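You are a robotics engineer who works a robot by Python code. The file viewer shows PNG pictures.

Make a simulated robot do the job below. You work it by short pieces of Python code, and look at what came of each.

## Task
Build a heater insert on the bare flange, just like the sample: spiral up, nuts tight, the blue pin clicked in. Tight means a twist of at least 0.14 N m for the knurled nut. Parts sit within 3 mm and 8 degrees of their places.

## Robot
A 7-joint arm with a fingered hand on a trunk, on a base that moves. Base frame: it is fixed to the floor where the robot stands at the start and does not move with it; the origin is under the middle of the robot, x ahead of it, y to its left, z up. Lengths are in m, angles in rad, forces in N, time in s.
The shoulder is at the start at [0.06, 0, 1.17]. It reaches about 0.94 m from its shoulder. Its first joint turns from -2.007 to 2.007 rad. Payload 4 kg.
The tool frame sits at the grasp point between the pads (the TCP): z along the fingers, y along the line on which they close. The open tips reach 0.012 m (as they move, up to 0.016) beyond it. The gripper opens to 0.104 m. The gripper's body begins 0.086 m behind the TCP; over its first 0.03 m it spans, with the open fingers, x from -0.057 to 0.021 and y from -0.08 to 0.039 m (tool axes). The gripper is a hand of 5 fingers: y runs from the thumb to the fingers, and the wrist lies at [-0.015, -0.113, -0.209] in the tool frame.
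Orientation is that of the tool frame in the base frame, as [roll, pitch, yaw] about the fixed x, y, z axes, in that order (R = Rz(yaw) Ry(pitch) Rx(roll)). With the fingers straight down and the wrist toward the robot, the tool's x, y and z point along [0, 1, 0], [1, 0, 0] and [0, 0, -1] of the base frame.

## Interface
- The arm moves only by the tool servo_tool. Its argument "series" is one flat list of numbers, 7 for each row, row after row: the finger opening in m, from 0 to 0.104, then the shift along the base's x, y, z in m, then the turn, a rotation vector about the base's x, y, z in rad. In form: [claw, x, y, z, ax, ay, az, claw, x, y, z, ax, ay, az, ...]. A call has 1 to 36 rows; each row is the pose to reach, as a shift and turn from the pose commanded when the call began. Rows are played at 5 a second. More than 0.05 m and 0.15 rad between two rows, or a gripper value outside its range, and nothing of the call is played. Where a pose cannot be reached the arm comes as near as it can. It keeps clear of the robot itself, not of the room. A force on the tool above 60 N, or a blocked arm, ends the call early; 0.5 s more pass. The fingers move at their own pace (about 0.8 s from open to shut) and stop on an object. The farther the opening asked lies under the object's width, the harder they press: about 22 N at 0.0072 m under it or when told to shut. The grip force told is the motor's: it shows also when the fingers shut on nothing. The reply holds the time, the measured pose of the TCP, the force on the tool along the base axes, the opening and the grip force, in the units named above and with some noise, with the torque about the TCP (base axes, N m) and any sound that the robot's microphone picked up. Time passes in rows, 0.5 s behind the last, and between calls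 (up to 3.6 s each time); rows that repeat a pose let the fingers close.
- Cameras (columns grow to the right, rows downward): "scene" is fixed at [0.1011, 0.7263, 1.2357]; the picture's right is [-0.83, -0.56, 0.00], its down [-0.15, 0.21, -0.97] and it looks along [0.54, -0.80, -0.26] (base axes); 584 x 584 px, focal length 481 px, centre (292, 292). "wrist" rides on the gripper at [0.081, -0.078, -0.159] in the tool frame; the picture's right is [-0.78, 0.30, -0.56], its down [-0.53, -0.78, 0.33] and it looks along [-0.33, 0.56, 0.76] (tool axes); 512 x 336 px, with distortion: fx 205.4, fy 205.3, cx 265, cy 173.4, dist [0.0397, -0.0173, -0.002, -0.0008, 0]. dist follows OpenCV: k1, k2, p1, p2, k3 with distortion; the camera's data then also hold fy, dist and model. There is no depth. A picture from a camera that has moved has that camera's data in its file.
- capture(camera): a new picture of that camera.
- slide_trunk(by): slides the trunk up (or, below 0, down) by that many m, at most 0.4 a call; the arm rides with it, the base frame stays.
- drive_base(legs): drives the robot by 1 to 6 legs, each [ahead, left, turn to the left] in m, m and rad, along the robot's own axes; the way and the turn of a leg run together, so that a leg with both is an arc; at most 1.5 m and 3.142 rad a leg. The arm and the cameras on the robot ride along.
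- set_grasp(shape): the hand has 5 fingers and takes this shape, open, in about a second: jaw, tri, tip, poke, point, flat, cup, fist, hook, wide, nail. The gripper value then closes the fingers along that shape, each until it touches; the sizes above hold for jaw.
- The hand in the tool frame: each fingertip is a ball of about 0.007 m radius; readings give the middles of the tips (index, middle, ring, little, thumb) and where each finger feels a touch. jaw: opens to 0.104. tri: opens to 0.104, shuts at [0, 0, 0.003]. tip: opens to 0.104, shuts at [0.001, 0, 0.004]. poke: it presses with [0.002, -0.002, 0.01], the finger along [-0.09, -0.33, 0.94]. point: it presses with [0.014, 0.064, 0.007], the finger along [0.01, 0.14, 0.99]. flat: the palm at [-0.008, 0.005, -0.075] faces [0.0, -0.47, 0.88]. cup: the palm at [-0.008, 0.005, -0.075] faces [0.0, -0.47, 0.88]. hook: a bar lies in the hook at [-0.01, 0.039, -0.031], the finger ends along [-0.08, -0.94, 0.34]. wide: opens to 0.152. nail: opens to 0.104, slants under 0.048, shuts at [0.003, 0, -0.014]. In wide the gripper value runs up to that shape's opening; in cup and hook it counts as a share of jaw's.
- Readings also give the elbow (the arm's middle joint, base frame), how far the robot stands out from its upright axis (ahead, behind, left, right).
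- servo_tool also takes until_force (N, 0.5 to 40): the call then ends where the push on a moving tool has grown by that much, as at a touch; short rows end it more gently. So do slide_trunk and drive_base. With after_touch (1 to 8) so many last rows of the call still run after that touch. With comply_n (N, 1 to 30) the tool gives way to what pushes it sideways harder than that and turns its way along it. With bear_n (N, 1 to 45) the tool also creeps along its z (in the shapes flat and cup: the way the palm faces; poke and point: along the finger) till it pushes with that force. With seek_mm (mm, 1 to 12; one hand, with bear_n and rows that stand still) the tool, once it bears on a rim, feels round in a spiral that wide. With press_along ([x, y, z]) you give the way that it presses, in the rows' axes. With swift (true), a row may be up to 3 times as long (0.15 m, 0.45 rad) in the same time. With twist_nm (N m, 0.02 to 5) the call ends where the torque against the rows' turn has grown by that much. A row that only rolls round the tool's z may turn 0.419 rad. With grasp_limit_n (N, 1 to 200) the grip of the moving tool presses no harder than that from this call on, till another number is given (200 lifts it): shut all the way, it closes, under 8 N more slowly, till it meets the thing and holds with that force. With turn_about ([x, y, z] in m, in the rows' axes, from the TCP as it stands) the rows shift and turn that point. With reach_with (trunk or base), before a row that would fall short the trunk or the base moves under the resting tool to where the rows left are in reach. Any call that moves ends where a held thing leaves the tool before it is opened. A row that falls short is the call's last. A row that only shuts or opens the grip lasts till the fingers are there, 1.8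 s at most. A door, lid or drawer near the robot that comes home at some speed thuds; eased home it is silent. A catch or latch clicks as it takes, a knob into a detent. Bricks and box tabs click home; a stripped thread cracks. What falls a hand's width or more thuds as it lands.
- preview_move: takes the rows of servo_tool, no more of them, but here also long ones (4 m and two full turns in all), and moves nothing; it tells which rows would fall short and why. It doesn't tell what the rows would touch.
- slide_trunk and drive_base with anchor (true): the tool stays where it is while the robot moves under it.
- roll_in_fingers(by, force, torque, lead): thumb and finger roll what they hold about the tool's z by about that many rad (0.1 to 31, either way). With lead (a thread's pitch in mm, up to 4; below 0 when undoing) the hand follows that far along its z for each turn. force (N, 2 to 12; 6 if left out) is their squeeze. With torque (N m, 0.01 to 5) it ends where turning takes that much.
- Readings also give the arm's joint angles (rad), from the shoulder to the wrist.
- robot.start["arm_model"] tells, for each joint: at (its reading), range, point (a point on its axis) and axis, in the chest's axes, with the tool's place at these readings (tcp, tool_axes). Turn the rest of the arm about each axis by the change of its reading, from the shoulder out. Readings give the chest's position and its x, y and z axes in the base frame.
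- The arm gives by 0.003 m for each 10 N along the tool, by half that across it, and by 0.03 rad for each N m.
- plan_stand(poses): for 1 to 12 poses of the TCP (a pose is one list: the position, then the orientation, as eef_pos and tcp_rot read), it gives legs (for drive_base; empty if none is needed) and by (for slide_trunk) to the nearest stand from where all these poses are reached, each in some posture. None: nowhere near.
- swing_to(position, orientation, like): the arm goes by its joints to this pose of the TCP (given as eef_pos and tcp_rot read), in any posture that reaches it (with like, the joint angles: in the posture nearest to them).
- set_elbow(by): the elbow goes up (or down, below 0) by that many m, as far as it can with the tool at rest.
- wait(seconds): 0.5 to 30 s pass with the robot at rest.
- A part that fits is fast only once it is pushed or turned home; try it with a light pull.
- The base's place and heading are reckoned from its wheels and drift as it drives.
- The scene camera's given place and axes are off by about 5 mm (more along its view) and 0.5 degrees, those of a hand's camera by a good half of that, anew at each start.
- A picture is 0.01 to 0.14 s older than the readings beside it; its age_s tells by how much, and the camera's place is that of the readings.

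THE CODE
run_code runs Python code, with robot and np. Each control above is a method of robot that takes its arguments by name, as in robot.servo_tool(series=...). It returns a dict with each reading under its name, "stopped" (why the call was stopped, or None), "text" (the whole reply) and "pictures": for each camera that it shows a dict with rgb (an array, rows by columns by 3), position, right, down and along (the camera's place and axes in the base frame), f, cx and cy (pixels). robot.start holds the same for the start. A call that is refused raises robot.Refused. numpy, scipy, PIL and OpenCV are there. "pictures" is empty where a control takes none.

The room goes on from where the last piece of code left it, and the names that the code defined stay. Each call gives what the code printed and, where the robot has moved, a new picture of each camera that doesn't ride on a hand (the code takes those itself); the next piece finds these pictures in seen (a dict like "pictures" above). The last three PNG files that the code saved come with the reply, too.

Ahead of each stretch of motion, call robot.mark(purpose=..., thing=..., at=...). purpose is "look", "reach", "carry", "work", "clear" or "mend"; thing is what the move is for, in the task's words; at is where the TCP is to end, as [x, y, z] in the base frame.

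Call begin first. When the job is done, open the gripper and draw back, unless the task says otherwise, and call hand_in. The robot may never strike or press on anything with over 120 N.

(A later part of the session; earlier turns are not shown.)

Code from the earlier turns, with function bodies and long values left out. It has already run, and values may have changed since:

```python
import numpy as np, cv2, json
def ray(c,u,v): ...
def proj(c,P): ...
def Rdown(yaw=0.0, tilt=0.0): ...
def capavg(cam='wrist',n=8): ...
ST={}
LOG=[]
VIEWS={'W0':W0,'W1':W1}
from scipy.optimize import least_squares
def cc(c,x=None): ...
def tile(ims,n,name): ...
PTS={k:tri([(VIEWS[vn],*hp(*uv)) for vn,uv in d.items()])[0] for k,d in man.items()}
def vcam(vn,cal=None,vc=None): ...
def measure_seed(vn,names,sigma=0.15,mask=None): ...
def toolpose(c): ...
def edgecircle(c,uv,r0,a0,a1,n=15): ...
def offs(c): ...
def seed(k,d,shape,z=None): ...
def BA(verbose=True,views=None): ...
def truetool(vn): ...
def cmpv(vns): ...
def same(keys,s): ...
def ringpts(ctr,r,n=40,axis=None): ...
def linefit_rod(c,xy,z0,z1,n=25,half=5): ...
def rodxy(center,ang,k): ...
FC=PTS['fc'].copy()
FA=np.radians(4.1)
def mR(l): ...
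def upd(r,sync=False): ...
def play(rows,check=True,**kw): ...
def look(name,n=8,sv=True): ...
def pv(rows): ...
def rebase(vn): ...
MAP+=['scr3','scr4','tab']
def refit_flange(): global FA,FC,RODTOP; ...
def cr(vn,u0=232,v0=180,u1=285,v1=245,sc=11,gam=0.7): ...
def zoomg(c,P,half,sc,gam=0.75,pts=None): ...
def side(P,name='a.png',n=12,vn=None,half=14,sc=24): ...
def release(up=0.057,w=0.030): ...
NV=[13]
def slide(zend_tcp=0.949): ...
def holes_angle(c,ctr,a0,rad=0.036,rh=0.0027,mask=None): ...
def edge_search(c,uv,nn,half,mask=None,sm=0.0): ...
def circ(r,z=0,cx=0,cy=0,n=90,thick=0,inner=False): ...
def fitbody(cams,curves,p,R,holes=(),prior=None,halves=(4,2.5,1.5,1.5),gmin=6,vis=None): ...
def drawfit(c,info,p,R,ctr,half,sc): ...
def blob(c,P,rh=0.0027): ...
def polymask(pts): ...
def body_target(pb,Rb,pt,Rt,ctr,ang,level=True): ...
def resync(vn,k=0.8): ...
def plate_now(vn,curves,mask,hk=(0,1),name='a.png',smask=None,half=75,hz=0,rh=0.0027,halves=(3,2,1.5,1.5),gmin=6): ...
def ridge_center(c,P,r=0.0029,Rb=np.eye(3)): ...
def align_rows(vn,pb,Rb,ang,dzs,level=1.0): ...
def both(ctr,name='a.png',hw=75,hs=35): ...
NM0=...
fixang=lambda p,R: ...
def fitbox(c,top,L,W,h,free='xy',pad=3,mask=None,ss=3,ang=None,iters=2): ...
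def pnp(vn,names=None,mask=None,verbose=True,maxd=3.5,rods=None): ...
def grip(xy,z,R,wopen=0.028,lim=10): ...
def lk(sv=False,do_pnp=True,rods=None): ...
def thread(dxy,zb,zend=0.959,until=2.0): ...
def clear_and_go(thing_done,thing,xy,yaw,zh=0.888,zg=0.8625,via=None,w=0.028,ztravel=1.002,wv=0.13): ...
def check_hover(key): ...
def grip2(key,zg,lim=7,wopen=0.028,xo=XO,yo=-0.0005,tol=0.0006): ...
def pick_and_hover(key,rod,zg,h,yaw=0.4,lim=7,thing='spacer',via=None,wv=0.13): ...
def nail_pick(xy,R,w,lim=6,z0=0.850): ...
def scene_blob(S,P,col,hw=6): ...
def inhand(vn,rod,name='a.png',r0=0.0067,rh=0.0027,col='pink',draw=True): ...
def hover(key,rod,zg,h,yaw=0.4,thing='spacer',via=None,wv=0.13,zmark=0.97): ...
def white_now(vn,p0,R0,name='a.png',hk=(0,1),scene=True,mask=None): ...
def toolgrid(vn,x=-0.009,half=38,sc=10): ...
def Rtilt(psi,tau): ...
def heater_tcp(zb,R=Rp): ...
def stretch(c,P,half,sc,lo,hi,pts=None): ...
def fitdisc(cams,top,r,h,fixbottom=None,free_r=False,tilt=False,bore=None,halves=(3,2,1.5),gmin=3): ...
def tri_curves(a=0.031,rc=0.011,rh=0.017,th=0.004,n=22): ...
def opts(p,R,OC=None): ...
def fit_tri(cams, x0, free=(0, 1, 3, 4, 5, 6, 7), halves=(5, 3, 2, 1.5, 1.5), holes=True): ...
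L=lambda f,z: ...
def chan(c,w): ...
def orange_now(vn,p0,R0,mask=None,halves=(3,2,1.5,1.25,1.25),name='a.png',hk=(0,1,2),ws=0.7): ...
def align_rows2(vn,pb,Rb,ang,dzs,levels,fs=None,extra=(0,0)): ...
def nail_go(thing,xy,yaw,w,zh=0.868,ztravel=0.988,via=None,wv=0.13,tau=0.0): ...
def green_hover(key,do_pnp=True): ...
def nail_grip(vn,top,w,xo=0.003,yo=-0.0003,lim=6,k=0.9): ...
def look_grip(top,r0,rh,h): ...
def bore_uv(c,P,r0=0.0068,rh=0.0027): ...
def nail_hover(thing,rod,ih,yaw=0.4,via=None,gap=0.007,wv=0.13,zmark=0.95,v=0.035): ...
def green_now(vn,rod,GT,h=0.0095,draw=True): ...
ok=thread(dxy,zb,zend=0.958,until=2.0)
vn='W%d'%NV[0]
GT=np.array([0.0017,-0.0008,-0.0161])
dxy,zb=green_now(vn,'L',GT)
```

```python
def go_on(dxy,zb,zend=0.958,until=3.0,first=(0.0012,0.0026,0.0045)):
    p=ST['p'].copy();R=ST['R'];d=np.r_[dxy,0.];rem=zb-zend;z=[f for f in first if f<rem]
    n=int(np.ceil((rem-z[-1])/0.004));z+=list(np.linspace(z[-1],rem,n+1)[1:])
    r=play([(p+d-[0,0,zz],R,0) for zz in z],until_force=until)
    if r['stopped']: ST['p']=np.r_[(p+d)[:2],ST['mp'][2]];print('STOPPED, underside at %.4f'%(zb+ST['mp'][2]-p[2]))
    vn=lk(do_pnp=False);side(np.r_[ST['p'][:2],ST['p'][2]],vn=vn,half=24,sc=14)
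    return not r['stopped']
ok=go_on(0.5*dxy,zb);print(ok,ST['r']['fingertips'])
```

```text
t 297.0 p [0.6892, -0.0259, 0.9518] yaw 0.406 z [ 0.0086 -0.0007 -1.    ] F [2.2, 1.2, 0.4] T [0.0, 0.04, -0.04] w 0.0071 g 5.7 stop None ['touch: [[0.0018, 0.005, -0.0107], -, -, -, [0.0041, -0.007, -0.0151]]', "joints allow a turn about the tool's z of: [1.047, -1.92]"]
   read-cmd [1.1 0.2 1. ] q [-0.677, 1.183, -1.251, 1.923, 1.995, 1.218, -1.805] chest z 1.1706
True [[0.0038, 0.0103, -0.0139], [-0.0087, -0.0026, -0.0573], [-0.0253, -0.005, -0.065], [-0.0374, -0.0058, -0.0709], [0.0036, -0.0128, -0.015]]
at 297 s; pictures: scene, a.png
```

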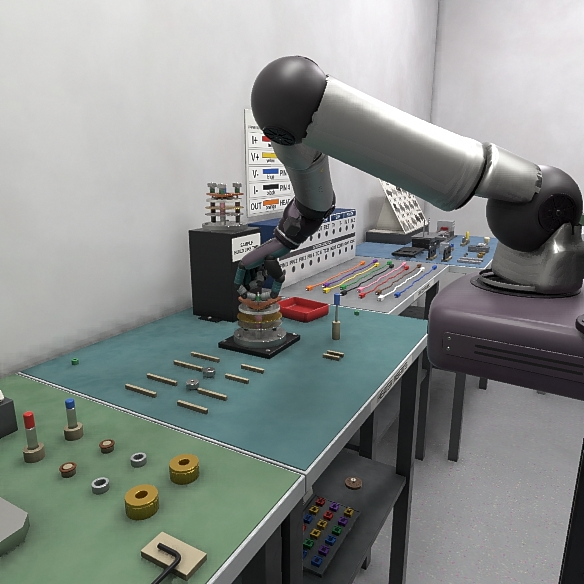

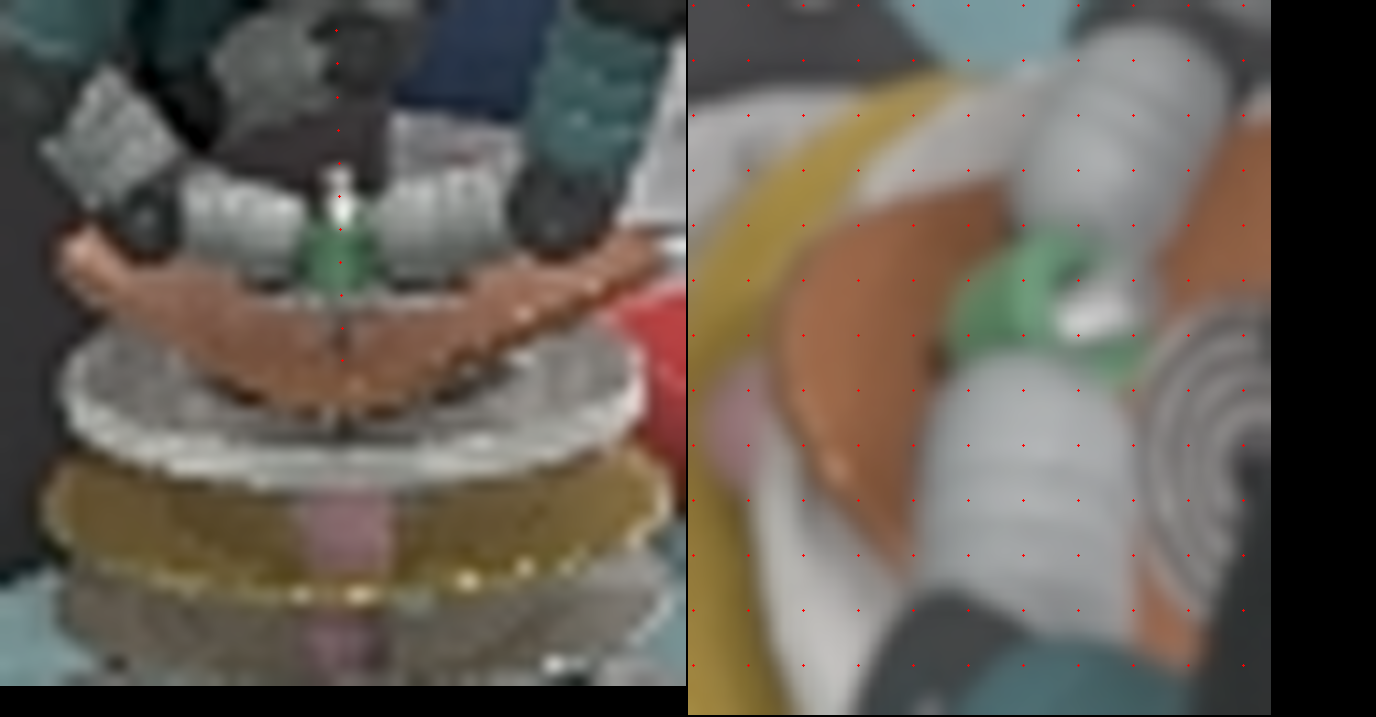

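```python
vn='W%d'%NV[0];pnp(vn,mask=NM0);pt,Rt=truetool(vn);xy=rodxy(FC,FA,'L');print('rod in tool',Rt.T@(np.r_[xy,pt[2]+0.016]-pt)*1e3)
def release(thing,w=0.026):
    p=ST['p'].copy();R=ST['R']
    robot.mark(purpose='clear',thing=thing,at=[float(p[0]),float(p[1]),0.99])
    return play([(p+[0,0,0.0005],R,w),(p+[0,0,0.003],R,w)])
release('green spacer',0.024)
rows=nail_go('green spacer',PTS['greenA'],0.35,0.024,via=[(np.r_[0.80,0.10,0.985],Rdown(0.37),0.024)])
for r_ in rows: print(r_[0].round(4),round(r_[2],3))
r=play(rows);print(r['fingertips'])
vn,top=green_hover('greenA')
S=capavg('scene',16);cs=cc(S)
g=np.r_[xy,0.958];pts=np.vstack([ringpts(g,0.0068),ringpts(g-[0,0,0.0095],0.0068)])
tile([zoomg(cs,np.r_[FC[:2],0.95],26,15,pts=pts[::2])],1,'b.png')
```

```text
W96 n 10 med 0.13 bad ['nut1'] rods [] true [ 0.6889 -0.0261  0.9524] -read [-0.3 -0.2  0.6] -cmd [ 0.8 -0.   1.6] [-1.5 -8.2  5.9]
rod in tool [  2.0911  -1.0981 -16.0178]
t 298.5 p [0.6881, -0.0259, 0.9543] yaw 0.407 z [ 0.0059  0.0004 -1.    ] F [-0.3, 0.1, -0.8] T [0.04, -0.01, -0.03] w 0.0243 g 0.0 stop None ["joints allow a turn about the tool's z of: [4.014, -1.92]"]
   read-cmd [-0.   0.2  0.5] q [-0.681, 1.178, -1.255, 1.925, 1.988, 1.216, -1.801] chest z 1.1706
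[ 0.6881 -0.0261  0.9611] 0.024
[ 0.6888 -0.0253  0.9794] 0.024
[ 0.7008 -0.0118  0.9901] 0.024
[0.7252 0.0158 0.9897] 0.024
[0.751  0.0448 0.9881] 0.024
[0.7768 0.0738 0.9865] 0.024
[0.8026 0.1016 0.981 ] 0.024
[0.8285 0.1267 0.9675] 0.024
[0.8544 0.1509 0.9516] 0.024
[0.8803 0.1751 0.9358] 0.024
[0.9062 0.1994 0.9199] 0.024
[0.9303 0.222  0.9037] 0.024
[0.9414 0.2324 0.8858] 0.024
[0.9418 0.2328 0.8715] 0.024
[0.9418 0.2328 0.868 ] 0.024
t 302.5 p [0.9411, 0.233, 0.8682] yaw 0.360 z [ 0.0057  0.0064 -1.    ] F [-0.6, -0.3, 0.0] T [0.02, -0.02, 0.0] w 0.0243 g 0.1 stop None ["joints allow a turn about the tool's z of: [0.873, -0.524]"]
   read-cmd [-0.7  0.2  0.2] q [-0.546, 1.62, -1.257, 0.579, 1.665, 0.768, -0.543] chest z 1.1698
[[0.0033, 0.0198, -0.0141], [-0.0086, -0.0036, -0.0472], [-0.0248, -0.0071, -0.056], [-0.036, -0.0092, -0.0622], [0.0018, -0.0205, -0.0146]]
few features 0
[0.9407 0.2342 0.8598] [0.9405 0.2344 0.8598] rms 4.4 free [0.9406, 0.2342, 0.0067, 0.0088, 0.0028] tool [ 1.5 -0.5  8.5]
at 302 s; pictures: scene, a.png, b.png
```

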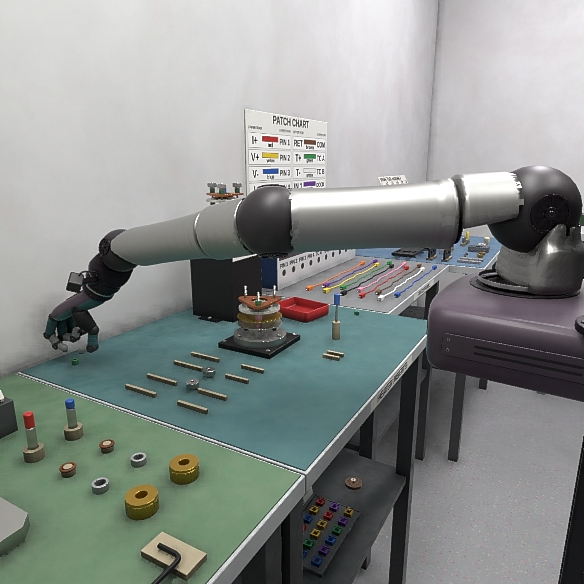

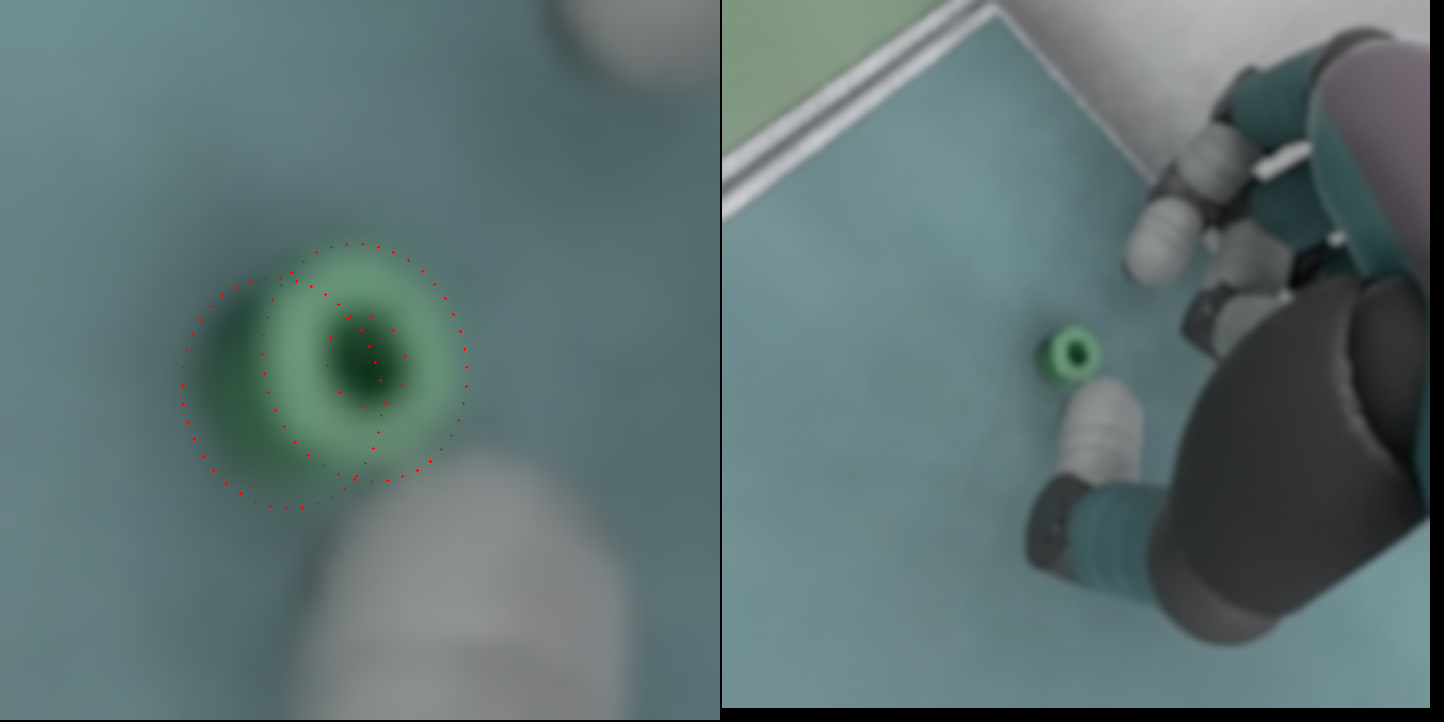

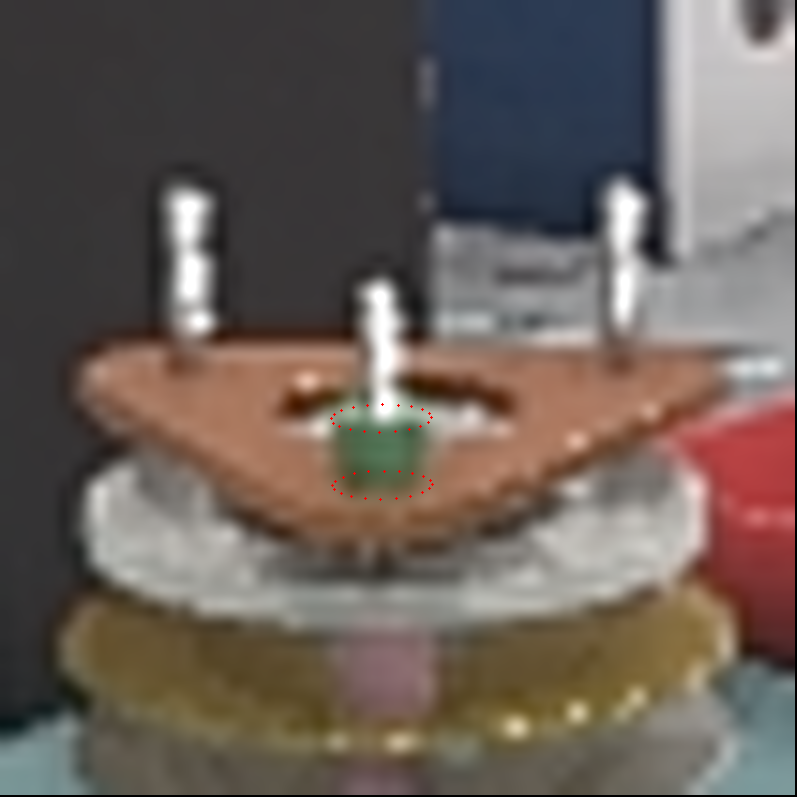

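```python
r=nail_grip(vn,top,0.024,xo=0.0026,yo=-0.0006)
MAP.remove('greenA')
vn=look_grip(top,0.0068,0.0027,0.009)
c=vcam(vn);pt,Rt=truetool(vn);f=bore_uv(c,top);print(f['top'],Rt.T@(f['top']-pt)*1e3,f['uv'])
```

```text
correction [ 0.5 -0.9]
t 303.5 p [0.9417, 0.2309, 0.8496] yaw 0.360 z [ 0.0057  0.0064 -1.    ] F [-0.1, -0.1, 1.1] T [0.0, 0.0, -0.03] w 0.0243 g 0.1 stop None ["joints allow a turn about the tool's z of: [0.698, -0.349]"]
   read-cmd [-0.5 -1.1  0.6] q [-0.527, 1.649, -1.244, 0.545, 1.66, 0.74, -0.538] chest z 1.1698
t 305.4 p [0.9428, 0.2315, 0.8426] yaw 0.360 z [ 0.0053  0.0074 -1.    ] F [-0.4, 0.5, 0.8] T [0.0, -0.03, -0.02] w 0.0249 g 0.0 stop stopped in row 7: the force on the tool changed by as much as was asked; the commanded pose now lies on the row's line, as far along as the tool got ['touch: [[0.0058, 0.0148, -0.0075], -, -, -, -]', "joints allow a turn about the tool's z of: [0.698, -0.349]", "stopped in row 7: the force on the tool changed by as much as was asked; the commanded pose now lies on the row's line, as far along as the tool got"]
   read-cmd [0. 0. 0.] q [-0.522, 1.66, -1.236, 0.534, 1.655, 0.73, -0.534] chest z 1.1697
t 307.4 p [0.9423, 0.2329, 0.8422] yaw 0.360 z [ 0.0063  0.0077 -1.    ] F [0.5, 1.1, 2.8] T [0.01, -0.05, 0.03] w 0.0086 g 5.9 stop None ['mean force: [0.68, 0.04, 3.4]', 'touch: [[0.004, 0.0079, -0.0111], -, -, -, [0.0035, -0.0072, -0.0136]]', "joints allow a turn about the tool's z of: [0.698, -0.349]"]
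   read-cmd [0. 0. 0.] q [-0.518, 1.662, -1.237, 0.525, 1.653, 0.726, -0.529] chest z 1.1698
[[0.0029, 0.0102, -0.0147], [-0.0083, -0.0028, -0.0556], [-0.0254, -0.0075, -0.063], [-0.0361, -0.007, -0.0685], [0.0036, -0.0133, -0.015]]
[0.9393 0.2352 0.8598] [  3.3493  -1.5786 -18.1239] [267.7523 207.2392]
at 307 s; pictures: scene, a.png
```

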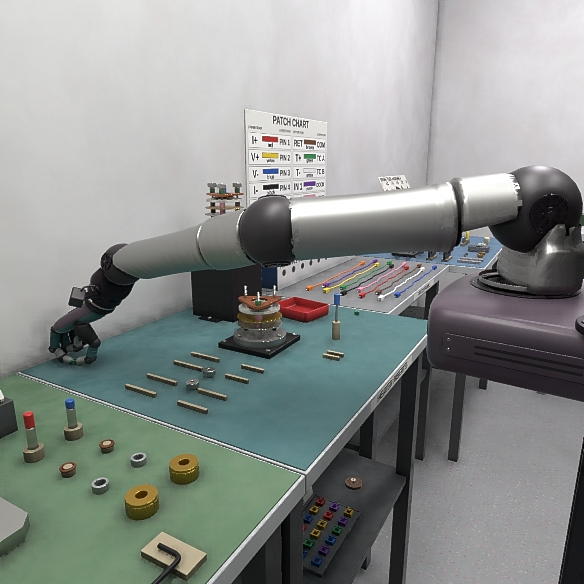

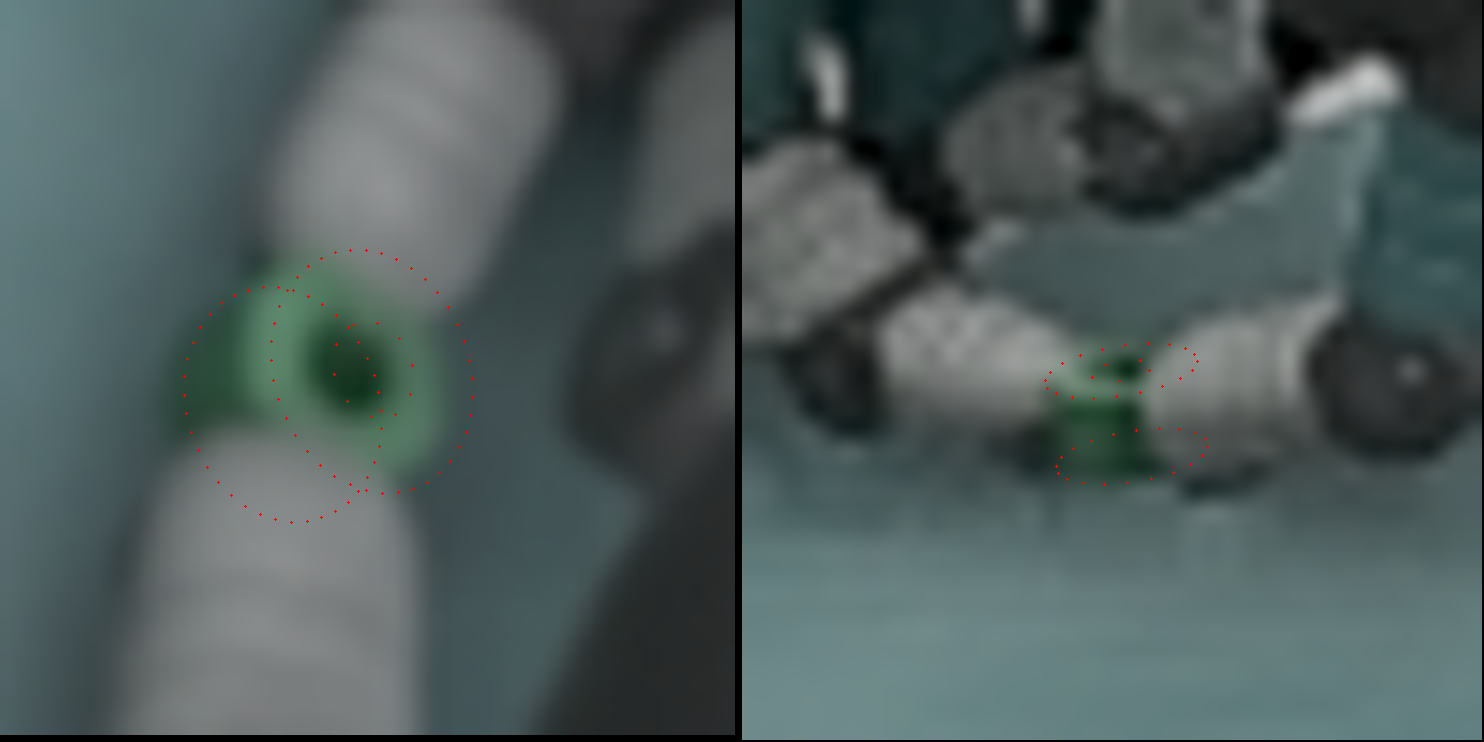

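```python
def on_tool_z(c,uv,pt,Rt,z):
    o,d=ray(c,*uv);o=Rt.T@(o-pt);d=Rt.T@d;return o+d*(z-o[2])/d[2]
GT=on_tool_z(c,f['uv'],pt,Rt,-0.0161);print(GT*1e3)
IH=np.array([GT[0],GT[1],-0.0066])
rows=nail_hover('green spacer','B',IH,via=[(np.r_[0.83,0.075,0.985],Rdown(0.39),0.0)])
for r_ in rows: print(r_[0].round(4),round(r_[2],3))
r=play(rows);print(r['fingertips'])
vn=lk(do_pnp=False);pnp(vn,mask=NM0);VIEWS[vn]['S']=capavg('scene',16)
dxy,zb=green_now(vn,'B',GT)
```

```text
[  2.2681  -0.5075 -16.1   ]
[0.9422 0.232  0.843 ] 0.0
[0.9422 0.232  0.8512] 0.0
[0.9399 0.2288 0.8665] 0.0
[0.9279 0.2121 0.8848] 0.0
[0.9106 0.1878 0.9025] 0.0
[0.8933 0.1635 0.9203] 0.0
[0.8759 0.1393 0.938 ] 0.0
[0.8586 0.115  0.9558] 0.0
[0.8412 0.0907 0.9733] 0.0
[0.8231 0.0645 0.9839] 0.0
[0.804  0.0359 0.9855] 0.0
[0.7849 0.007  0.9858] 0.0
[ 0.7657 -0.0219  0.9861] 0.0
[ 0.7509 -0.044   0.9838] 0.0
[ 0.7453 -0.0522  0.9789] 0.0
[ 0.7444 -0.0536  0.9774] 0.0
t 311.8 p [0.7453, -0.0544, 0.9782] yaw 0.400 z [ 0.0058 -0.0019 -1.    ] F [0.2, 0.9, 0.0] T [-0.03, 0.02, 0.02] w 0.0083 g 6.0 stop None ['touch: [[0.0025, 0.005, -0.0132], -, -, -, [0.0036, -0.0064, -0.0148]]', "joints allow a turn about the tool's z of: [3.665, -2.269]"]
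   read-cmd [ 0.9 -0.8  0.8] q [-0.541, 1.15, -1.23, 1.7, 1.871, 1.187, -1.679] chest z 1.1699
[[0.0045, 0.0099, -0.0141], [-0.0082, -0.0027, -0.0582], [-0.0249, -0.0042, -0.066], [-0.037, -0.005, -0.0713], [0.002, -0.0124, -0.0157]]
W99 n 8 med 0.13 bad ['nut1'] rods [] true [ 0.7451 -0.0545  0.9779] -read [-0.2 -0.1 -0.3] -cmd [ 0.7 -0.9  0.5] [-2.2 -4.2  0.4]
W99 in hand [  1.7  -0.7 -16.4] res [ 0.2  1.2 -0.6] to rod [-0.7  1.5] underside 0.9848 uv [268.45 207.66]
at 312 s; pictures: scene, a.png
```

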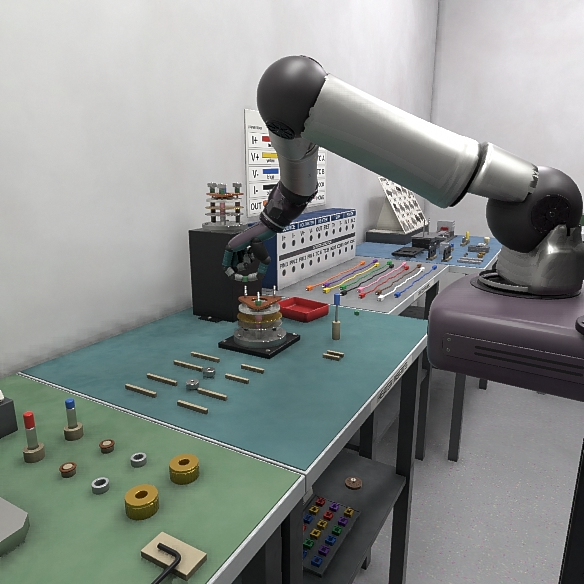

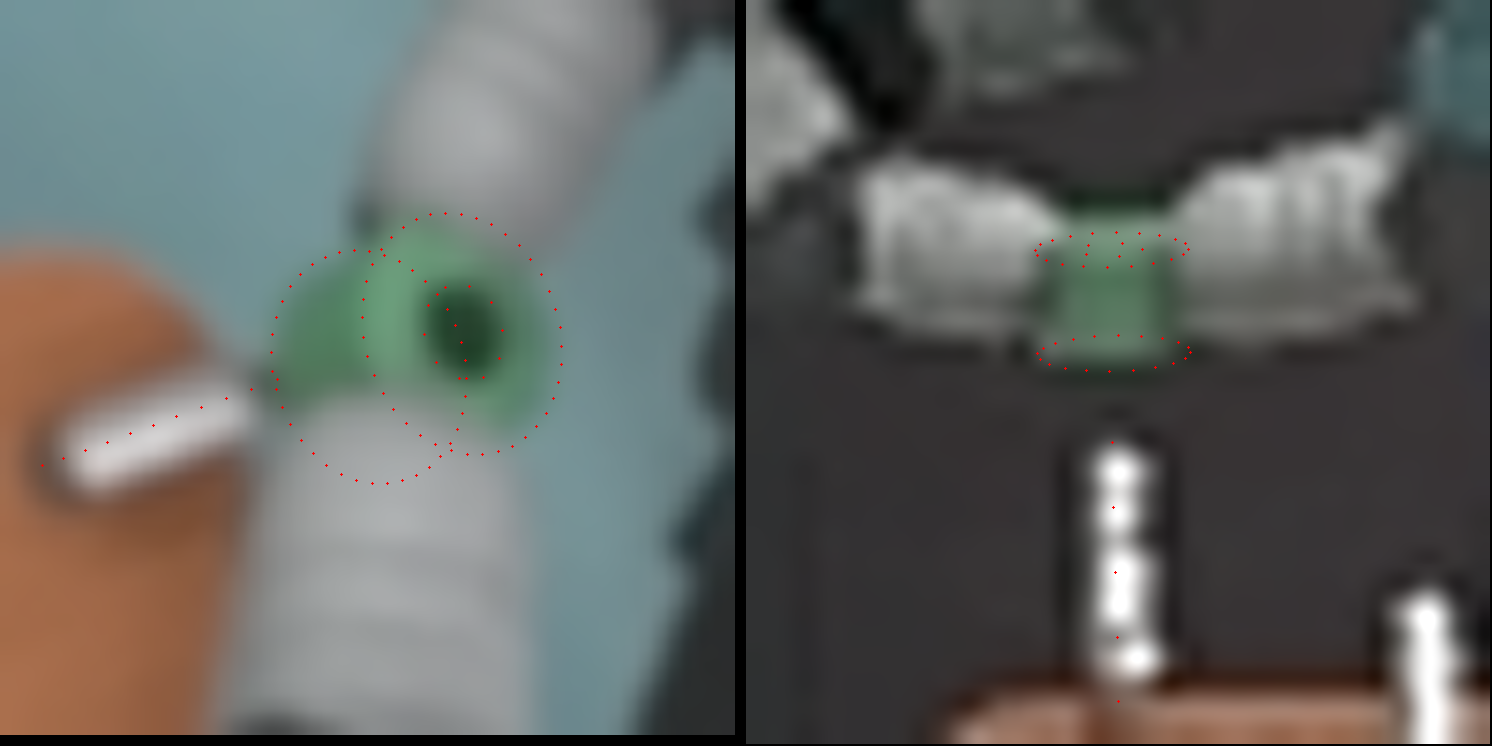

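```python
resync(vn)
ok=thread(np.array([-0.0006,0.00115]),zb,zend=0.958,until=2.8);print(ok,ST['r']['fingertips'])
```

```text
t 313.7 p [0.7444, -0.0529, 0.9684] yaw 0.400 z [ 0.0058 -0.0019 -1.    ] F [-0.6, -0.3, -0.6] T [0.03, -0.01, 0.02] w 0.0088 g 6.2 stop stopped in row 7: the force on the tool changed by as much as was asked; the commanded pose now lies on the row's line, as far along as the tool got ['touch: [[0.0014, 0.0051, -0.0123], -, -, -, [0.0034, -0.0068, -0.0146]]', "joints allow a turn about the tool's z of: [3.665, -2.094]", "stopped in row 7: the force on the tool changed by as much as was asked; the commanded pose now lies on the row's line, as far along as the tool got"]
   read-cmd [0. 0. 0.] q [-0.539, 1.159, -1.21, 1.707, 1.887, 1.173, -1.696] chest z 1.1699
STOPPED, underside at 0.9754
False [[0.0036, 0.0098, -0.0142], [-0.0082, -0.0027, -0.0582], [-0.0249, -0.0042, -0.066], [-0.037, -0.005, -0.0713], [0.002, -0.0124, -0.0157]]
at 314 s; pictures: scene, a.png
```

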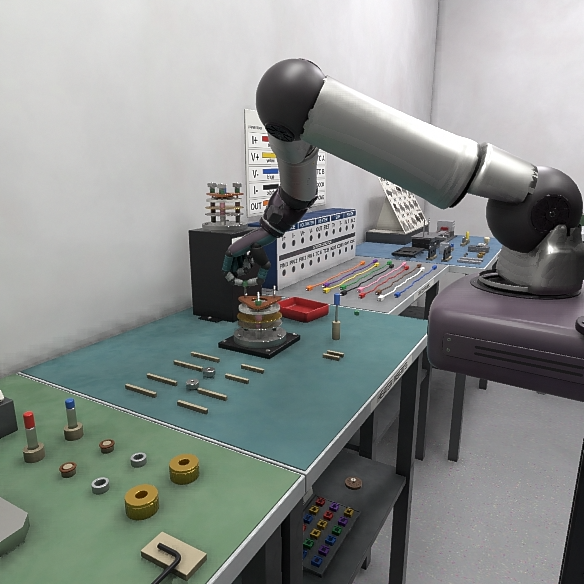

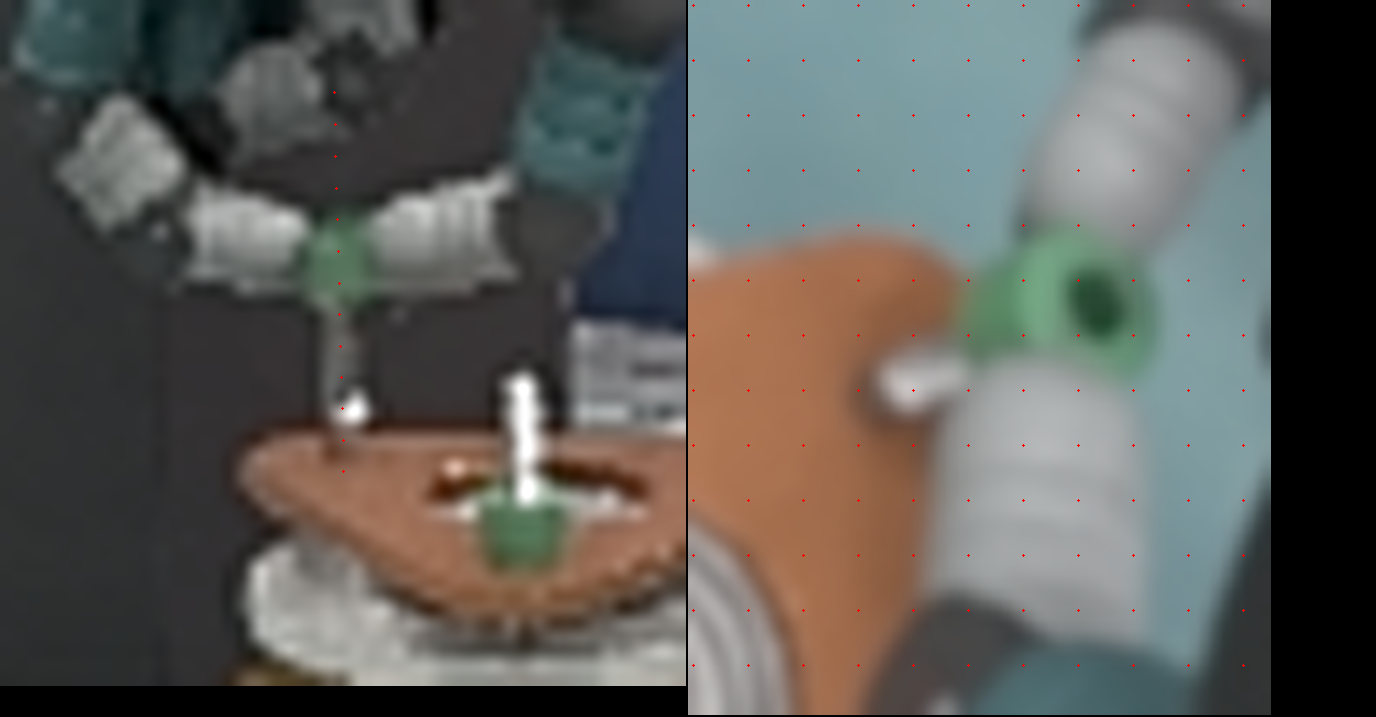

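```python
vn='W%d'%NV[0];pnp(vn,mask=NM0);VIEWS[vn]['S']=capavg('scene',24)
dxy,zb=green_now(vn,'B',GT)
```

```text
W100 n 6 med 0.07 bad ['nut1'] rods [] true [ 0.744  -0.0525  0.9675] -read [-0.4  0.4 -0.9] -cmd [-0.3  0.7 -0.9] [-2.4 -4.4  0.7]
W100 in hand [  1.9  -0.5 -16.9] res [-1.   1.7 -1.3] to rod [ 0.3 -0.8] underside 0.9749 uv [268.64 207.22]
at 314 s; pictures: a.png
```

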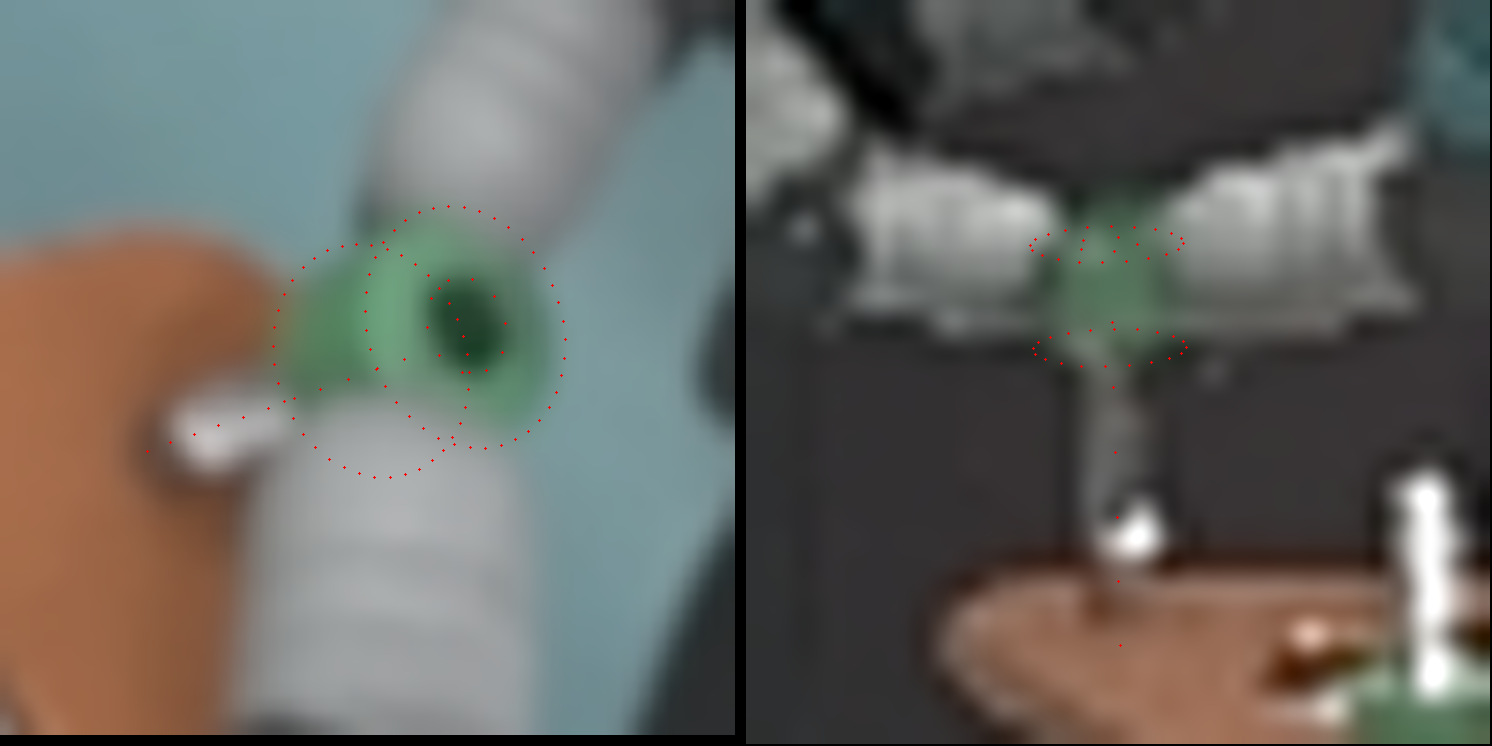

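```python
ok=go_on(np.array([0.0002,-0.0008]),zb,first=(0.0,0.0008,0.002,0.0035,0.0055),until=2.8);print(ok,ST['r']['fingertips'])
```

```text
t 315.2 p [0.7448, -0.0533, 0.9686] yaw 0.400 z [ 0.0058 -0.0019 -1.    ] F [1.0, 0.1, 1.3] T [0.03, -0.01, 0.0] w 0.008 g 6.9 stop stopped in row 5: the force on the tool changed by as much as was asked; the commanded pose now lies on the row's line, as far along as the tool got ['touch: [[0.0026, 0.0041, -0.0132], -, -, -, [0.0027, -0.0076, -0.0152]]', "joints allow a turn about the tool's z of: [3.665, -2.094]", "stopped in row 5: the force on the tool changed by as much as was asked; the commanded pose now lies on the row's line, as far along as the tool got"]
   read-cmd [0. 0. 0.] q [-0.538, 1.159, -1.208, 1.705, 1.885, 1.171, -1.696] chest z 1.1699
STOPPED, underside at 0.9751
False [[0.0039, 0.0096, -0.014], [-0.0082, -0.0027, -0.0582], [-0.0249, -0.0042, -0.066], [-0.037, -0.005, -0.0713], [0.002, -0.0124, -0.0157]]
at 315 s; pictures: scene, a.png
```

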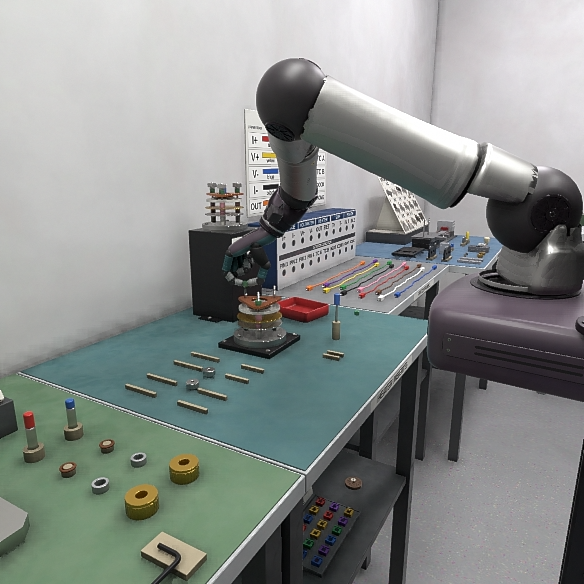

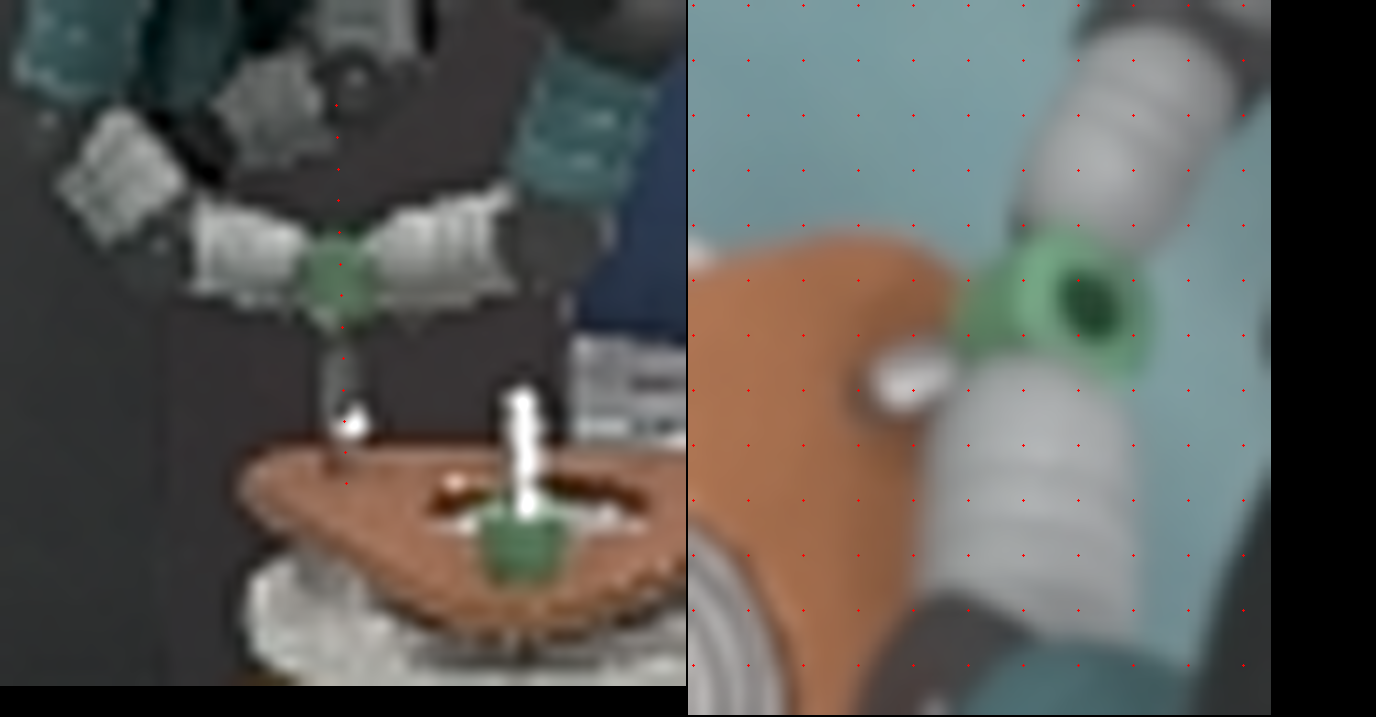

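```python
vn='W%d'%NV[0];pnp(vn,mask=NM0);VIEWS[vn]['S']=capavg('scene',24)
dxy,zb=green_now(vn,'B',GT,draw=False)
c=vcam(vn);cs=cc(VIEWS[vn]['S']);pt,Rt=truetool(vn);xy=rodxy(FC,FA,'B');top=np.r_[xy-dxy,zb+0.0095]
pts=np.vstack([ringpts(top,0.0068),ringpts(top,0.0027,10),ringpts(top-[0,0,0.0095],0.0068),np.c_[np.tile(xy,(11,1)),np.linspace(.947,.977,11)],ringpts(np.r_[xy,0.9485],0.0029,12)])
tile([stretch(c,top-[0,0,0.012],20,19,30,220,pts=pts),stretch(cs,top-[0,0,0.012],12,30,20,200,pts=pts[::2]),stretch(c,top-[0,0,0.012],20,19,30,220),stretch(cs,top-[0,0,0.012],12,30,20,200)],2,'a.png')
for l in LOG[-3:]: print(l['text'][-200:])
```

```text
W101 n 6 med 0.05 bad ['nut1'] rods [] true [ 0.7442 -0.053   0.9677] -read [-0.6  0.3 -0.9] -cmd [-0.3  1.  -0.9] [-2.1 -4.4 -0.1]
W101 in hand [  2.2  -0.7 -16.6] res [-0.4  1.2 -0.8] to rod [ 0.4 -0.5] underside 0.9747 uv [268.1  207.38]
heading: [0.1359, -0.0012, 0.004]
stands out: [0.66, 0.276, 0.276, 0.276]
chest position: [0.1378, -0.0005, 1.1699]
chest axes: [[1.0, 0.0003, -0.0019], [-0.0003, 1.0, -0.0009], [0.0019, 0.0009, 1.0]]
8], [-0.0003, 1.0, -0.0009], [0.0018, 0.0009, 1.0]]
stopped in row 7: the force on the tool changed by as much as was asked; the commanded pose now lies on the row's line, as far along as the tool got
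8], [-0.0003, 1.0, -0.0009], [0.0018, 0.0009, 1.0]]
stopped in row 5: the force on the tool changed by as much as was asked; the commanded pose now lies on the row's line, as far along as the tool got
at 315 s; pictures: a.png
```

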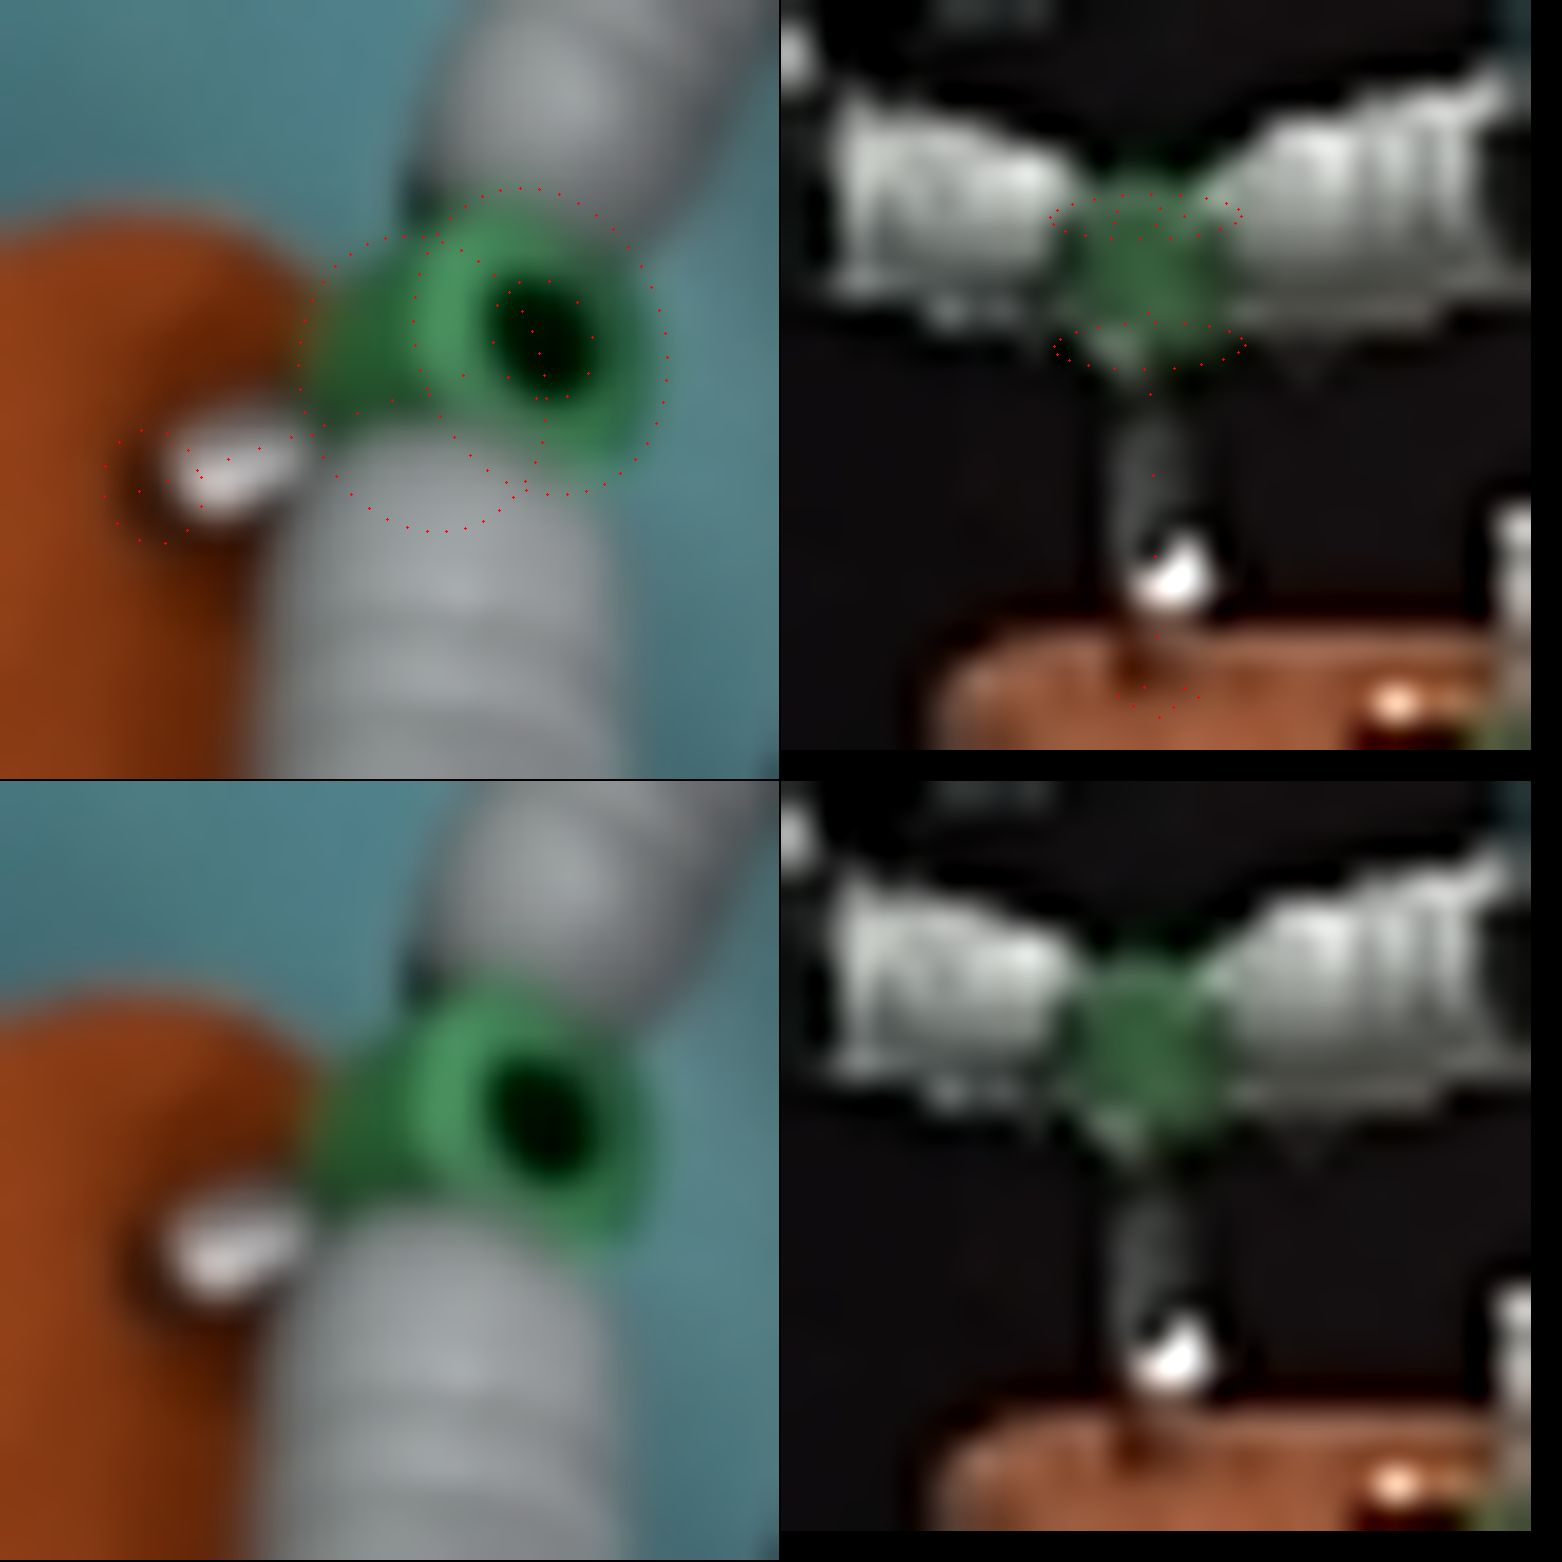

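```python
ok=go_on(np.array([0.00045,-0.0007]),zb,first=(-0.0012,-0.0012,0.0,0.0012,0.0026,0.0045),until=2.8);print(ok,ST['r']['fingertips'])
```

```text
t 316.9 p [0.7449, -0.0536, 0.9674] yaw 0.400 z [ 0.0058 -0.0019 -1.    ] F [1.0, 0.5, -0.2] T [0.03, 0.02, 0.01] w 0.0079 g 6.1 stop stopped in row 6: the force on the tool changed by as much as was asked; the commanded pose now lies on the row's line, as far along as the tool got ['touch: [[0.0031, 0.0039, -0.0124], -, -, -, [0.0028, -0.0081, -0.0149]]', "joints allow a turn about the tool's z of: [3.665, -2.094]", "stopped in row 6: the force on the tool changed by as much as was asked; the commanded pose now lies on the row's line, as far along as the tool got"]
   read-cmd [0. 0. 0.] q [-0.534, 1.157, -1.204, 1.703, 1.885, 1.168, -1.698] chest z 1.1699
STOPPED, underside at 0.9735
False [[0.0034, 0.0083, -0.0137], [-0.0082, -0.0027, -0.0582], [-0.0249, -0.0042, -0.066], [-0.037, -0.005, -0.0713], [0.002, -0.0124, -0.0157]]
at 317 s; pictures: scene, a.png
```

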